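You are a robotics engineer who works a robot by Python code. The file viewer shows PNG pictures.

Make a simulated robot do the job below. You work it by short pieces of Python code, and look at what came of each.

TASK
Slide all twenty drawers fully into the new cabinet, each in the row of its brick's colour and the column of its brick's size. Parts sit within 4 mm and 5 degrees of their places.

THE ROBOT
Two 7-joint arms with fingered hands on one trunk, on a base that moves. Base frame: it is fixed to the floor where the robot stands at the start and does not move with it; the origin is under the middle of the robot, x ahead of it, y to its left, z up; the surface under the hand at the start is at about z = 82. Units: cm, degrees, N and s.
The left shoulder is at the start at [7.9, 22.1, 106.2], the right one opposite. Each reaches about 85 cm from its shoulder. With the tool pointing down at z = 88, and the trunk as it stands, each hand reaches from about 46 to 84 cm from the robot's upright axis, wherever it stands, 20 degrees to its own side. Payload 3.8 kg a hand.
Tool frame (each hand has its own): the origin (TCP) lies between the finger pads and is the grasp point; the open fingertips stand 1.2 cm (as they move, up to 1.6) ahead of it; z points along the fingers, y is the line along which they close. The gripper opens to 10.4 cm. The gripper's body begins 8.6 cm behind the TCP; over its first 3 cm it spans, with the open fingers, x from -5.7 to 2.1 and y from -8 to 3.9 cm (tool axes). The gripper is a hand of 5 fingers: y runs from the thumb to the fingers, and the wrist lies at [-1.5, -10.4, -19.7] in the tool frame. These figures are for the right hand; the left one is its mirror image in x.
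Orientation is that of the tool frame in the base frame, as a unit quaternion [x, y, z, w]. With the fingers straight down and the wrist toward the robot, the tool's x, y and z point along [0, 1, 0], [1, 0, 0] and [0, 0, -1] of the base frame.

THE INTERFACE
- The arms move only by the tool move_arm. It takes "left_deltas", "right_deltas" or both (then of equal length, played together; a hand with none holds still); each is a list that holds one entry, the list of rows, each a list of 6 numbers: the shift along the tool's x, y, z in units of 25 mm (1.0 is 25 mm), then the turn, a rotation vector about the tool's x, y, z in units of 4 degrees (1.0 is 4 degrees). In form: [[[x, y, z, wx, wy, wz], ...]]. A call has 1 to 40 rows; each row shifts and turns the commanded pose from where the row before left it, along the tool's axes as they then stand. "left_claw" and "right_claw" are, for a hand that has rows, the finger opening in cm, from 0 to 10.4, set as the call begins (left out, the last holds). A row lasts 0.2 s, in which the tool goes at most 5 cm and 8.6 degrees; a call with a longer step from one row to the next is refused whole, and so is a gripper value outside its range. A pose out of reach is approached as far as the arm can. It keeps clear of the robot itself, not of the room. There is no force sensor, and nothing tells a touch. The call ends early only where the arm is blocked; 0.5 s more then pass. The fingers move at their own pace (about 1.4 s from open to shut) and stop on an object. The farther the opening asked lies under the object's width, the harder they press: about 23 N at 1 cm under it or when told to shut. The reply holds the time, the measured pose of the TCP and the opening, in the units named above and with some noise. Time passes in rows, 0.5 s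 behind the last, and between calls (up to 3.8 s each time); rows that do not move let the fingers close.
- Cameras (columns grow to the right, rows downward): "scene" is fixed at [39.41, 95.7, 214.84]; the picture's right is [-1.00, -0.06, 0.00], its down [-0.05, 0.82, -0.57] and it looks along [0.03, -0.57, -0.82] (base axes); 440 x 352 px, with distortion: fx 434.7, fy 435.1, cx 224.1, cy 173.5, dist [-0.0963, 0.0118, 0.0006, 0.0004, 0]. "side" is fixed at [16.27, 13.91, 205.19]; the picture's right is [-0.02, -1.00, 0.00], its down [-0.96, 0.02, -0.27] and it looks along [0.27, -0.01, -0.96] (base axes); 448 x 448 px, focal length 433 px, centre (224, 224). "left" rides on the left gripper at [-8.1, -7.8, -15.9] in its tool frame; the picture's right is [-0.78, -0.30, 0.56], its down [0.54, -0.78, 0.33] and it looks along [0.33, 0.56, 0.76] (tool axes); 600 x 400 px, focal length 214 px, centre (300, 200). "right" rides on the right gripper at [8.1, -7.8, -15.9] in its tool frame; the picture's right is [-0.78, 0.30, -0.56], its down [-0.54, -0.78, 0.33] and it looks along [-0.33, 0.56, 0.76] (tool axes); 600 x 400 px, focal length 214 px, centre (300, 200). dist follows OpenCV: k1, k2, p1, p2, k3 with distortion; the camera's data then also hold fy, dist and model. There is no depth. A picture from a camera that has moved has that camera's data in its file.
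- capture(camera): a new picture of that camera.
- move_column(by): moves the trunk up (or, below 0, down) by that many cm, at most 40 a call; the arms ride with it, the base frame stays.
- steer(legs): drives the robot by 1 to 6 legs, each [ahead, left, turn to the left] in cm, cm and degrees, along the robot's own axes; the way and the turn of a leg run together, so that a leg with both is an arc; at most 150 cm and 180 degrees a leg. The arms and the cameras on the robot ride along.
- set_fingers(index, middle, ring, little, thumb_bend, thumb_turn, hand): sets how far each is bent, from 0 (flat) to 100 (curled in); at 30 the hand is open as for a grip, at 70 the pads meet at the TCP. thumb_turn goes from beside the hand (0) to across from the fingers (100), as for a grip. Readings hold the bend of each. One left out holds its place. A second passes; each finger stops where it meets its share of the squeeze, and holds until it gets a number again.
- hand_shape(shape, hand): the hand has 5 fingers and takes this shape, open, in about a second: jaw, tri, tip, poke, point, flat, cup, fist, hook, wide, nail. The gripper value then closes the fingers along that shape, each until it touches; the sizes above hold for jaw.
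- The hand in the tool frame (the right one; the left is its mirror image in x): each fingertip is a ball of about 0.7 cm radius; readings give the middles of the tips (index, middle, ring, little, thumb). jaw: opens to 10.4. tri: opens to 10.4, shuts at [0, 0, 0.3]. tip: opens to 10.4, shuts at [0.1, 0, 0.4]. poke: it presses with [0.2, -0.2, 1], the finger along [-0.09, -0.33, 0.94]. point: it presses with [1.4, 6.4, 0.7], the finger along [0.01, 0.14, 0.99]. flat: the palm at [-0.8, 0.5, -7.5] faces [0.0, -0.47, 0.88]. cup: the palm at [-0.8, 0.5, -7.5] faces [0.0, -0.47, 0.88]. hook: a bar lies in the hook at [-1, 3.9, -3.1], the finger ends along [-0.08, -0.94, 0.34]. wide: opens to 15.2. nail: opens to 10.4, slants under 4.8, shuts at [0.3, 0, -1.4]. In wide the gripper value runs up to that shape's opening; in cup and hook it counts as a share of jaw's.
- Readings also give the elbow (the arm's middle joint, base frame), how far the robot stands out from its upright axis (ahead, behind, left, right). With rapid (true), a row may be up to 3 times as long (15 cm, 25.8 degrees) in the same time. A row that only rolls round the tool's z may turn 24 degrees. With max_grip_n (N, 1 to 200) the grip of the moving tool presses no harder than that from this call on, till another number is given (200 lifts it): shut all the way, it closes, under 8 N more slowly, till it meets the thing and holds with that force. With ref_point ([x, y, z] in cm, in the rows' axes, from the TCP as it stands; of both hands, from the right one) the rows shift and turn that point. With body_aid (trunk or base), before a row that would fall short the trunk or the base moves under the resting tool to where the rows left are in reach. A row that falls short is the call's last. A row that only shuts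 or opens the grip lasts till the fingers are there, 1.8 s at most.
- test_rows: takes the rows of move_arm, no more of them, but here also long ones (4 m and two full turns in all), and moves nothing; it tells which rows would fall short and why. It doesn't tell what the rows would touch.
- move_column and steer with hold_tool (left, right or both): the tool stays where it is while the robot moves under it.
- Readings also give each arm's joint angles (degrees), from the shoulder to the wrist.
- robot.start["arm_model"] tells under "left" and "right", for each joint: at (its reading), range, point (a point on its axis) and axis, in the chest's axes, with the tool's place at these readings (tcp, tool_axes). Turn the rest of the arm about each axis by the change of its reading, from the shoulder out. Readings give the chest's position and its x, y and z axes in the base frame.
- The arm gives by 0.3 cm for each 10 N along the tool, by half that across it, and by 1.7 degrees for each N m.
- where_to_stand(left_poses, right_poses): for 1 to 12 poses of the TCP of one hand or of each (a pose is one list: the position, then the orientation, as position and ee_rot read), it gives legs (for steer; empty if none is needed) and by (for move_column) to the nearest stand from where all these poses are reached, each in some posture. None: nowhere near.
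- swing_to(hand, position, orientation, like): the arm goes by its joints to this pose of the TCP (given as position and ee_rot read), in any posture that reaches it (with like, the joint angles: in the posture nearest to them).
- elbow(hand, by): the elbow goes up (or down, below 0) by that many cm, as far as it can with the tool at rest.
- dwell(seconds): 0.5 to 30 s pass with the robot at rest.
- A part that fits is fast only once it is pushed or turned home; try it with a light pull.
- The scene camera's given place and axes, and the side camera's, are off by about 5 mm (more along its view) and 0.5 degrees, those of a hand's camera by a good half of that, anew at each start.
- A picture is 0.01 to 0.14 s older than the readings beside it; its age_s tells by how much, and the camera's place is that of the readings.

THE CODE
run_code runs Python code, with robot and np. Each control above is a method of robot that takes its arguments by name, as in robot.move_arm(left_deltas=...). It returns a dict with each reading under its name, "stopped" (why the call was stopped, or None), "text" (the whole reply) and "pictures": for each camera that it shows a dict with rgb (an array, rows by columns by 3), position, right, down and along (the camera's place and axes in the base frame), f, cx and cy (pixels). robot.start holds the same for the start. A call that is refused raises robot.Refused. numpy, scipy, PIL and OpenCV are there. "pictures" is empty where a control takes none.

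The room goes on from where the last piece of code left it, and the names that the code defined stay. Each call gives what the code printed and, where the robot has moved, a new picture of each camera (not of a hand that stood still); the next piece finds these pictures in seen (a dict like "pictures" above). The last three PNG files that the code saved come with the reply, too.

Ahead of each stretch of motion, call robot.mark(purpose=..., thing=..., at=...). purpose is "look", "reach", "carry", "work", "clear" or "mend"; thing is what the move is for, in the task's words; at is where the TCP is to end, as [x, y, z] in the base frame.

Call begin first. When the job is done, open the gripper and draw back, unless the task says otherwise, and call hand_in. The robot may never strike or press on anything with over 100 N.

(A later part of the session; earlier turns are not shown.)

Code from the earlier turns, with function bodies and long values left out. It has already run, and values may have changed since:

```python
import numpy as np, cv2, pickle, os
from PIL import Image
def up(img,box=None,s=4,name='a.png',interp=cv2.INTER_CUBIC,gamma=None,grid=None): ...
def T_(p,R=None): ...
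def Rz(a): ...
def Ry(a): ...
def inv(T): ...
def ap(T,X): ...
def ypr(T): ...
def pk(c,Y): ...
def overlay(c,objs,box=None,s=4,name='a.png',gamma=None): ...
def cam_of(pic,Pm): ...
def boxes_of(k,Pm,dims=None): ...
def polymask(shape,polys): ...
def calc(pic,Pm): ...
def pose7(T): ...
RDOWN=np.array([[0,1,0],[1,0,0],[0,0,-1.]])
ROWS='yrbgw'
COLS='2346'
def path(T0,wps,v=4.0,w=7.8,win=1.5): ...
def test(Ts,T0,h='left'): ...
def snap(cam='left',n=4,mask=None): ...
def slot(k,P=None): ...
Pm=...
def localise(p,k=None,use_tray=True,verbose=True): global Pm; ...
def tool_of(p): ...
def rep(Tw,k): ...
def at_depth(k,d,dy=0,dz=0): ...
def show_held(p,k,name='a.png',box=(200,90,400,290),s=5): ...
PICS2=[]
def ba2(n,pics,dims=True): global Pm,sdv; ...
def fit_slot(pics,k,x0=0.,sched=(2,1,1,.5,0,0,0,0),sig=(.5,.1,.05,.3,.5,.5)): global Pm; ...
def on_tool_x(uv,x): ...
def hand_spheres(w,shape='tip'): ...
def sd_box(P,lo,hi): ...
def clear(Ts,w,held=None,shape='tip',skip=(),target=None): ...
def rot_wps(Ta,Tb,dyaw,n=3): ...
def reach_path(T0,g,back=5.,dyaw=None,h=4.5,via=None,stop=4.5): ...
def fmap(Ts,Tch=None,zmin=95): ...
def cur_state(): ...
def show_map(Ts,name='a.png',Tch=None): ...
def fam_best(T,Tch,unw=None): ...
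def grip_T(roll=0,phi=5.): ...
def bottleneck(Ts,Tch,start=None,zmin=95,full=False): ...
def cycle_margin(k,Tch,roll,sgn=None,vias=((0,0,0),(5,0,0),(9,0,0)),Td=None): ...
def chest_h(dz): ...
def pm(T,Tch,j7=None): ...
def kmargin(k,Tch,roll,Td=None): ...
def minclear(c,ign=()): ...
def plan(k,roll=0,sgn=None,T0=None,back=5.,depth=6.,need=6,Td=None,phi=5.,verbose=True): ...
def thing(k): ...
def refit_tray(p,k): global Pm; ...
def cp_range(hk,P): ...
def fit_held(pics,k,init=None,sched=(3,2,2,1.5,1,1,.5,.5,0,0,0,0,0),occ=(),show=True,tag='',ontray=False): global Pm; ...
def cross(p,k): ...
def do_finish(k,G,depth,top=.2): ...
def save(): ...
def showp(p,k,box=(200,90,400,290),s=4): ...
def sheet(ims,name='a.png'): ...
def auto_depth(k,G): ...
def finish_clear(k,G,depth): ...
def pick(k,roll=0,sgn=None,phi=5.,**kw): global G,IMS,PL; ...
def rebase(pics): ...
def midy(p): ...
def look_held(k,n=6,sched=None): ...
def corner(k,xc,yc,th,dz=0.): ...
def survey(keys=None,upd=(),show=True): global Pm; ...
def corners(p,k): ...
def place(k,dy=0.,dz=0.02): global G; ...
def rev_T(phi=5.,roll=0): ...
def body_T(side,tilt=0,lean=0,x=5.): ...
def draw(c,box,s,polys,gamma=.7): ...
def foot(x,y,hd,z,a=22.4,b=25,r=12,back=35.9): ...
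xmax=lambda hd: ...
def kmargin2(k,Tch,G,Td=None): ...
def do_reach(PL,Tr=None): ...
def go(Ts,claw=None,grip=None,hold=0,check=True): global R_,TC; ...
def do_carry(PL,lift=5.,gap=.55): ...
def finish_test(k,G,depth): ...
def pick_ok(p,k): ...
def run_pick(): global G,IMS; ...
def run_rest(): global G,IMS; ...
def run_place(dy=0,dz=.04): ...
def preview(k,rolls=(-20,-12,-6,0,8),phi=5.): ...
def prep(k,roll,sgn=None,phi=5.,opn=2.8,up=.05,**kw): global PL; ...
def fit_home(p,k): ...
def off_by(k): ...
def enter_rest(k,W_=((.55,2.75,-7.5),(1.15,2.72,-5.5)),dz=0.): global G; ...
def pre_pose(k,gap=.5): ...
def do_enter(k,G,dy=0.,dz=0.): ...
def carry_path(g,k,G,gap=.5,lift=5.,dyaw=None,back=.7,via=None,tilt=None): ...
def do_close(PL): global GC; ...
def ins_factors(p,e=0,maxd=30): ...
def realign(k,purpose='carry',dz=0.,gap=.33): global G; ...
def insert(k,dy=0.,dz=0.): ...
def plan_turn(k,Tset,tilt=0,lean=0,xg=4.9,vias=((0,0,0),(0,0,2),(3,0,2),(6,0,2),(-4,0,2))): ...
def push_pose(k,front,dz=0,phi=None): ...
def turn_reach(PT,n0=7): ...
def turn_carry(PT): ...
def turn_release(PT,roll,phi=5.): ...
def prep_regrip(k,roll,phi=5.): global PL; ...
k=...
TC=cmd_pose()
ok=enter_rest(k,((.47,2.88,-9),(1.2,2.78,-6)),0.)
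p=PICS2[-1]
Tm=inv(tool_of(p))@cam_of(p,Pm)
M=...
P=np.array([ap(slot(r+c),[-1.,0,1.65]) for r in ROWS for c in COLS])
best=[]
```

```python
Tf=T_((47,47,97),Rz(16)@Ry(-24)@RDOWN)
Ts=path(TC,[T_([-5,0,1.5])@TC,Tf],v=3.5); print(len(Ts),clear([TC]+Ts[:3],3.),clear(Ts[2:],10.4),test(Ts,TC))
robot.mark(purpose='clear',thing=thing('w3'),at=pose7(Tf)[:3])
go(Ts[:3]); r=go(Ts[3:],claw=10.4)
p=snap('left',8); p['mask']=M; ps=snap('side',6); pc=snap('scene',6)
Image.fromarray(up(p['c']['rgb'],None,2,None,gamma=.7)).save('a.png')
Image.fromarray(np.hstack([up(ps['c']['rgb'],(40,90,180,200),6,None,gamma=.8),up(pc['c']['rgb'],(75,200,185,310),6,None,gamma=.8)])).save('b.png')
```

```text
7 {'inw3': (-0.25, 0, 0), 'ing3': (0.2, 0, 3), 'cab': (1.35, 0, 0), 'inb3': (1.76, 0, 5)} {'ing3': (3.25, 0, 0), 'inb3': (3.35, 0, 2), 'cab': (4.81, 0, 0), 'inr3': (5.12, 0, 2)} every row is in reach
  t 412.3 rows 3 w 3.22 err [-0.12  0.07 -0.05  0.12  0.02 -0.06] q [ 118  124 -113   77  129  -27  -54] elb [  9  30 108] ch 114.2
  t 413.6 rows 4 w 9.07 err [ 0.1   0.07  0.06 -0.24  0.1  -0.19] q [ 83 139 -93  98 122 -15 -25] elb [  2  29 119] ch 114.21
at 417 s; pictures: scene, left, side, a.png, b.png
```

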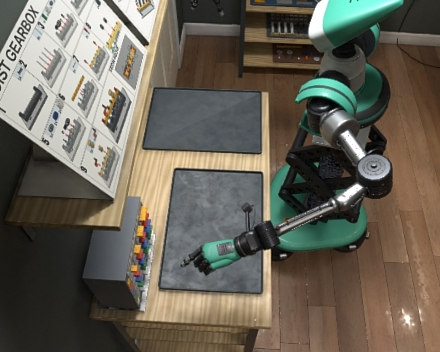

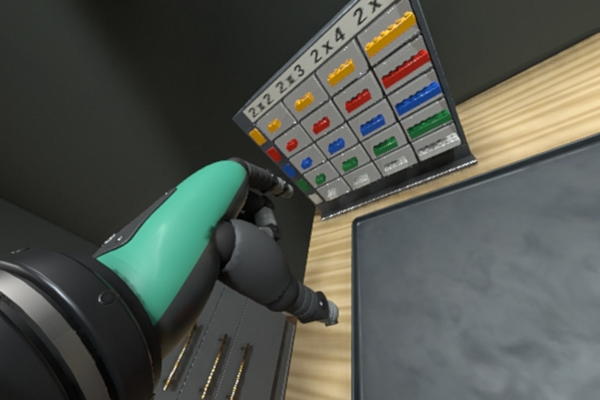

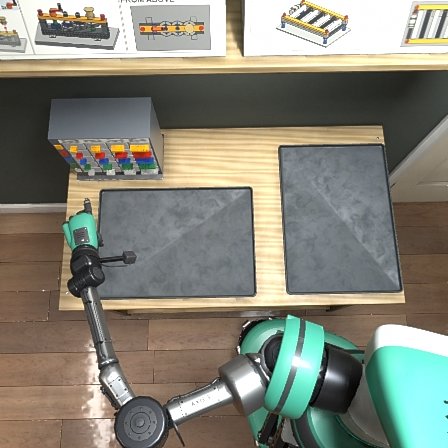

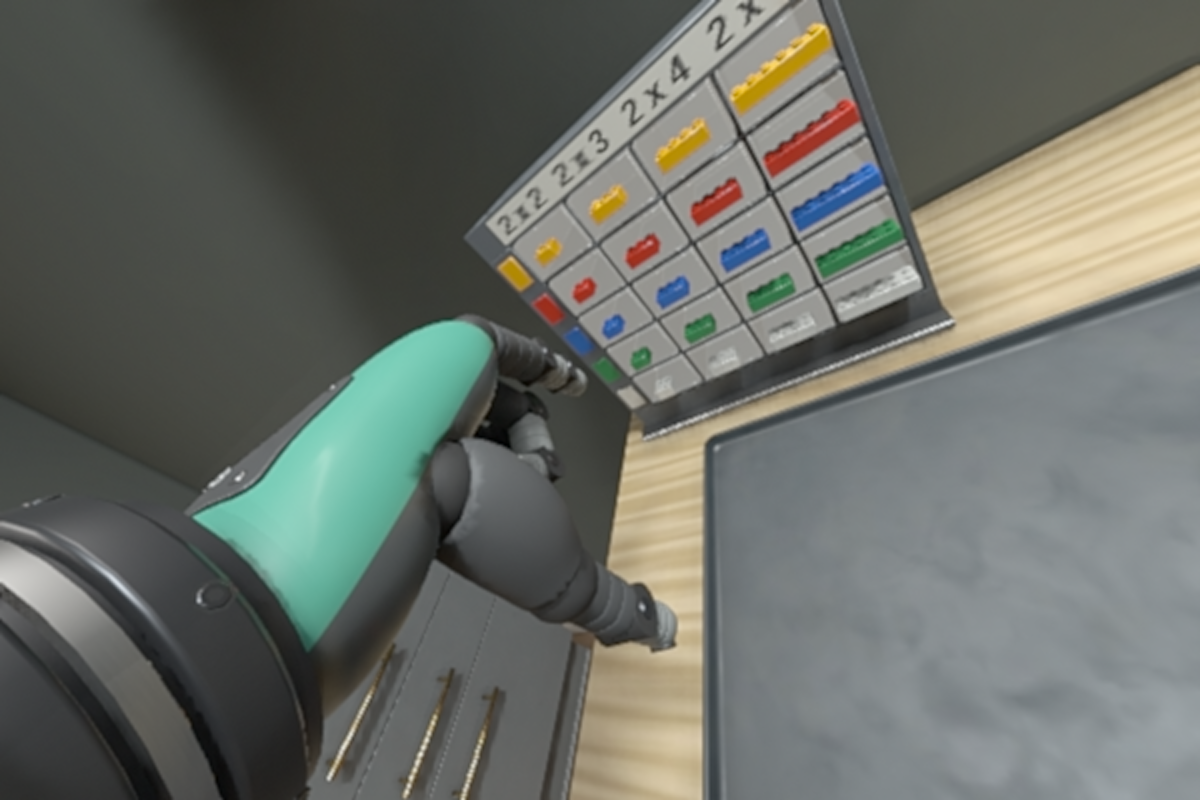

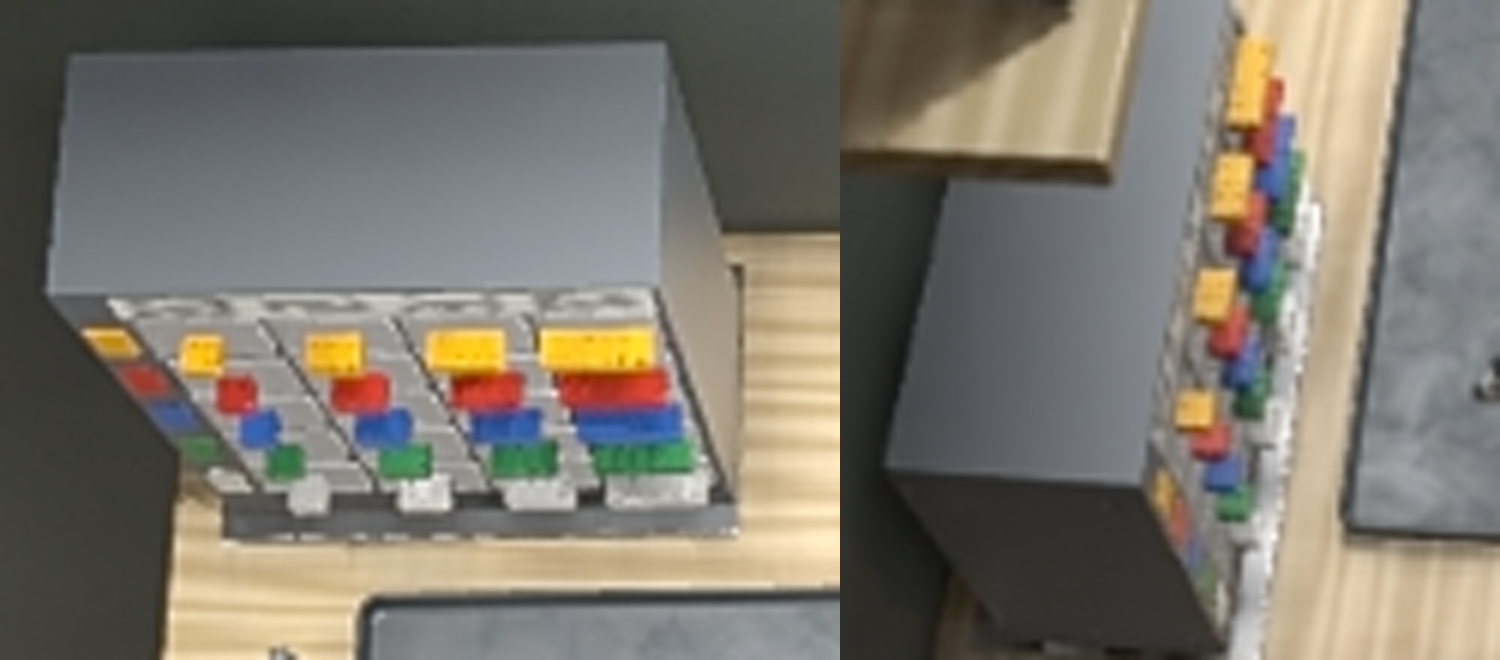

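```python
import io,contextlib
localise(p,use_tray=False)
keys=[r+c for r in ROWS for c in COLS]
def depths(pics):
    out=np.full((20,2),np.nan)
    for i,j in enumerate(keys):
        with contextlib.redirect_stdout(io.StringIO()):
            T=fit_slot(pics,j,0,sched=(.5,0,0,0,0,0),sig=(.5,.08,.03,.2,.2,.3))
        if T is not None: v=ypr(inv(slot(j))@T); out[i]=v[0],v[3]
    return out
print('hand'); print(np.round(depths([p])[:,0].reshape(5,4),2))
print('side'); print(np.round(depths([ps])[:,0].reshape(5,4),2))
B=[(slot(j)@T_([-.08,.03,0]),boxes_of(j,Pm)[5:]) for j in keys]
sheet([overlay(calc(ps,Pm),B,(55,135,170,185),9,None,gamma=.8)],'a.png'); sheet([overlay(calc(p,Pm),B,(240,0,480,220),5,None,gamma=.7)],'b.png')
# has anything else moved since the start?
s0=robot.start['pictures']['side']['rgb']; s1=robot.start['pictures']['scene']['rgb']
sheet([up(s0,None,1.6,None),up(ps['c']['rgb'],None,1.6,None)],'c.png')
```

```text
loc 221left [ 0.027  0.043 -0.007  0.015  0.07  -0.084] sd [0.029 0.037 0.025] [('cab', 14, 0.05)] tool-cmd [ 0.04  0.05  0.06 -0.24 -0.07 -0.14]
hand
[[-0.27 -0.28 -0.2  -0.17]
 [ 0.03  0.03  0.03  0.06]
 [-0.04  0.04  0.05  0.09]
 [-0.21 -0.01  0.03  0.07]
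 [ 0.   -0.02 -0.    0.02]]
side
[[ 0.02 -0.02  0.03 -0.04]
 [-0.07 -0.13 -0.15 -0.1 ]
 [-0.08 -0.12 -0.18 -0.09]
 [-0.11 -0.04 -0.07 -0.21]
 [-0.18 -0.08 -0.   -0.1 ]]
at 417 s; pictures: a.png, b.png, c.png
```

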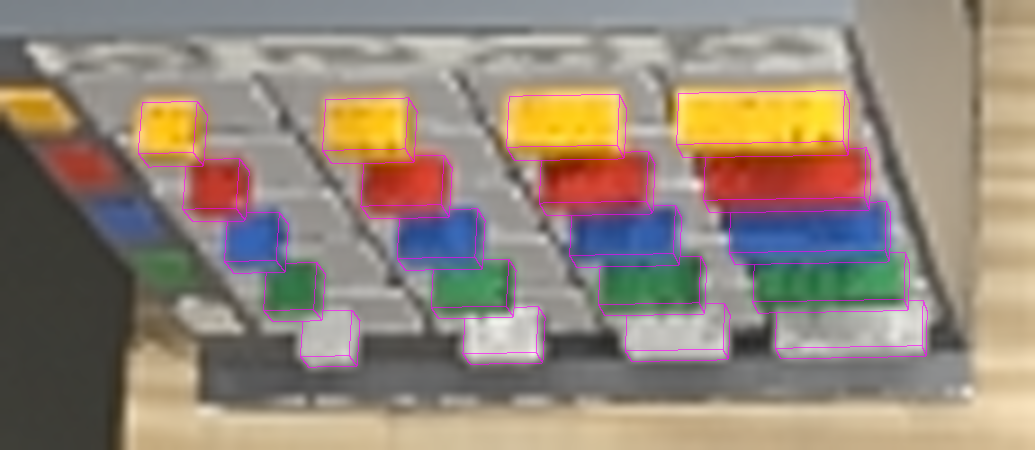

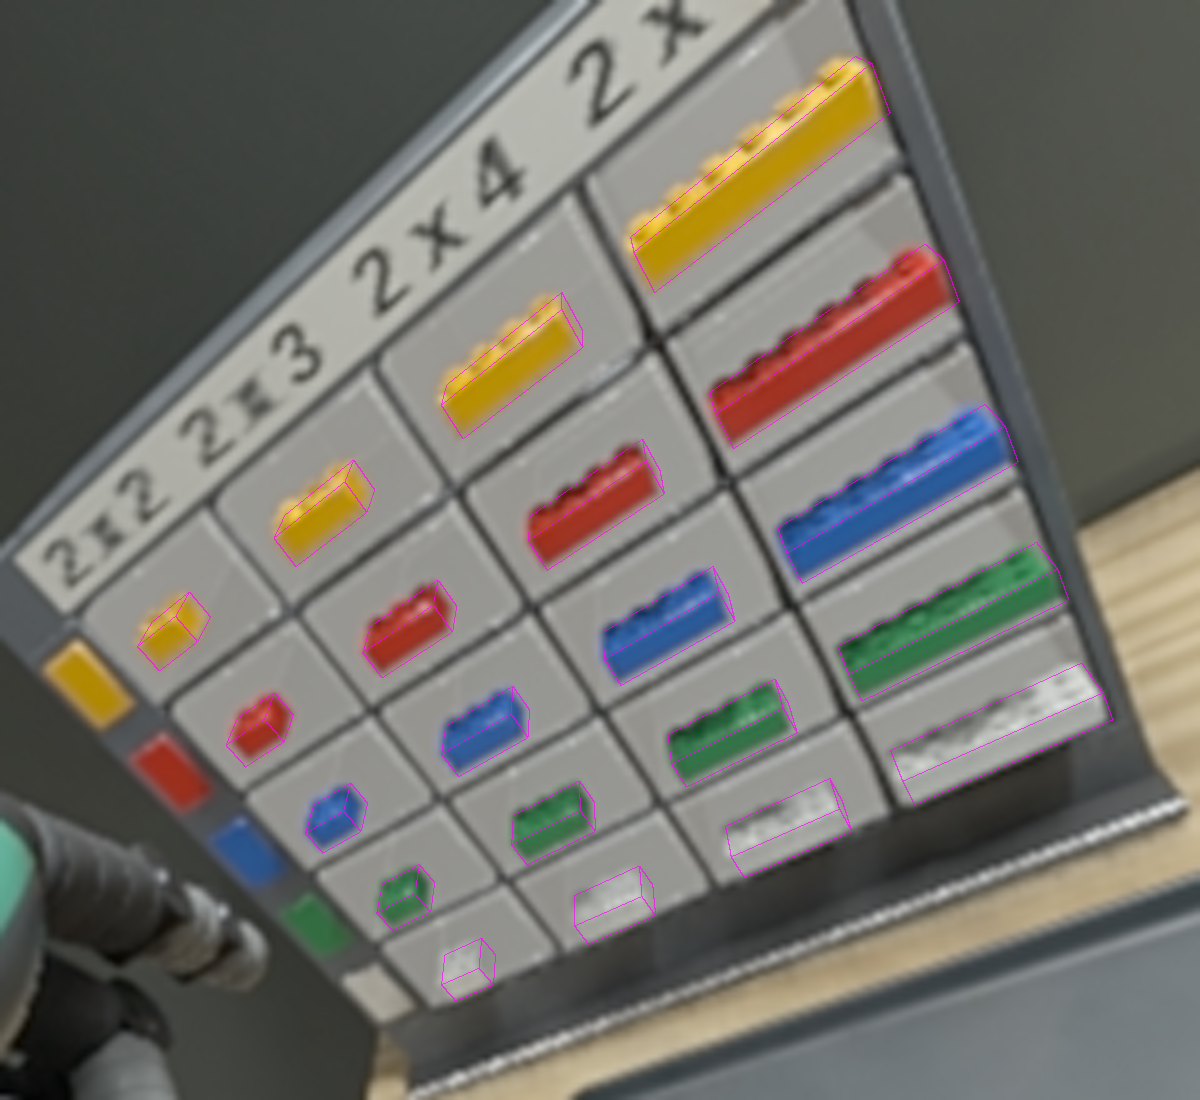

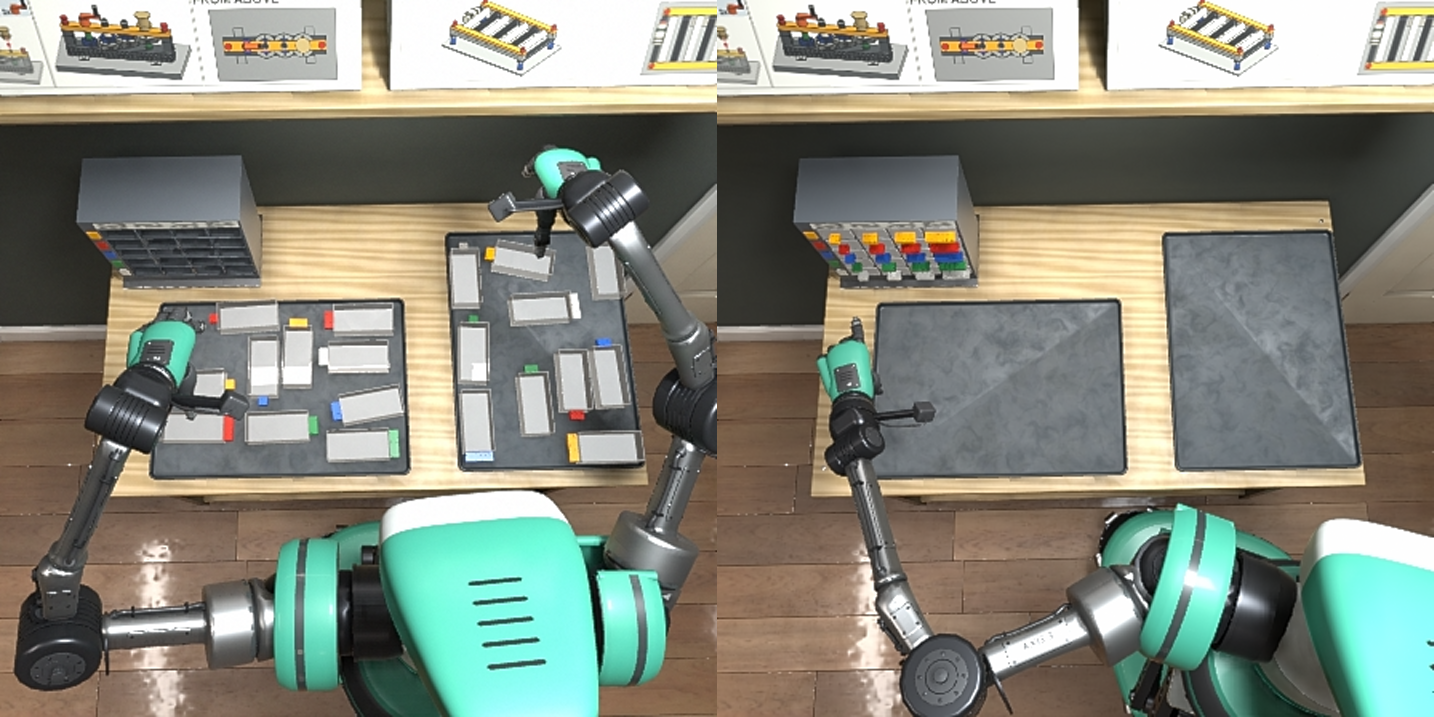

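Request:
hand_in()

```text
Handed in.
```

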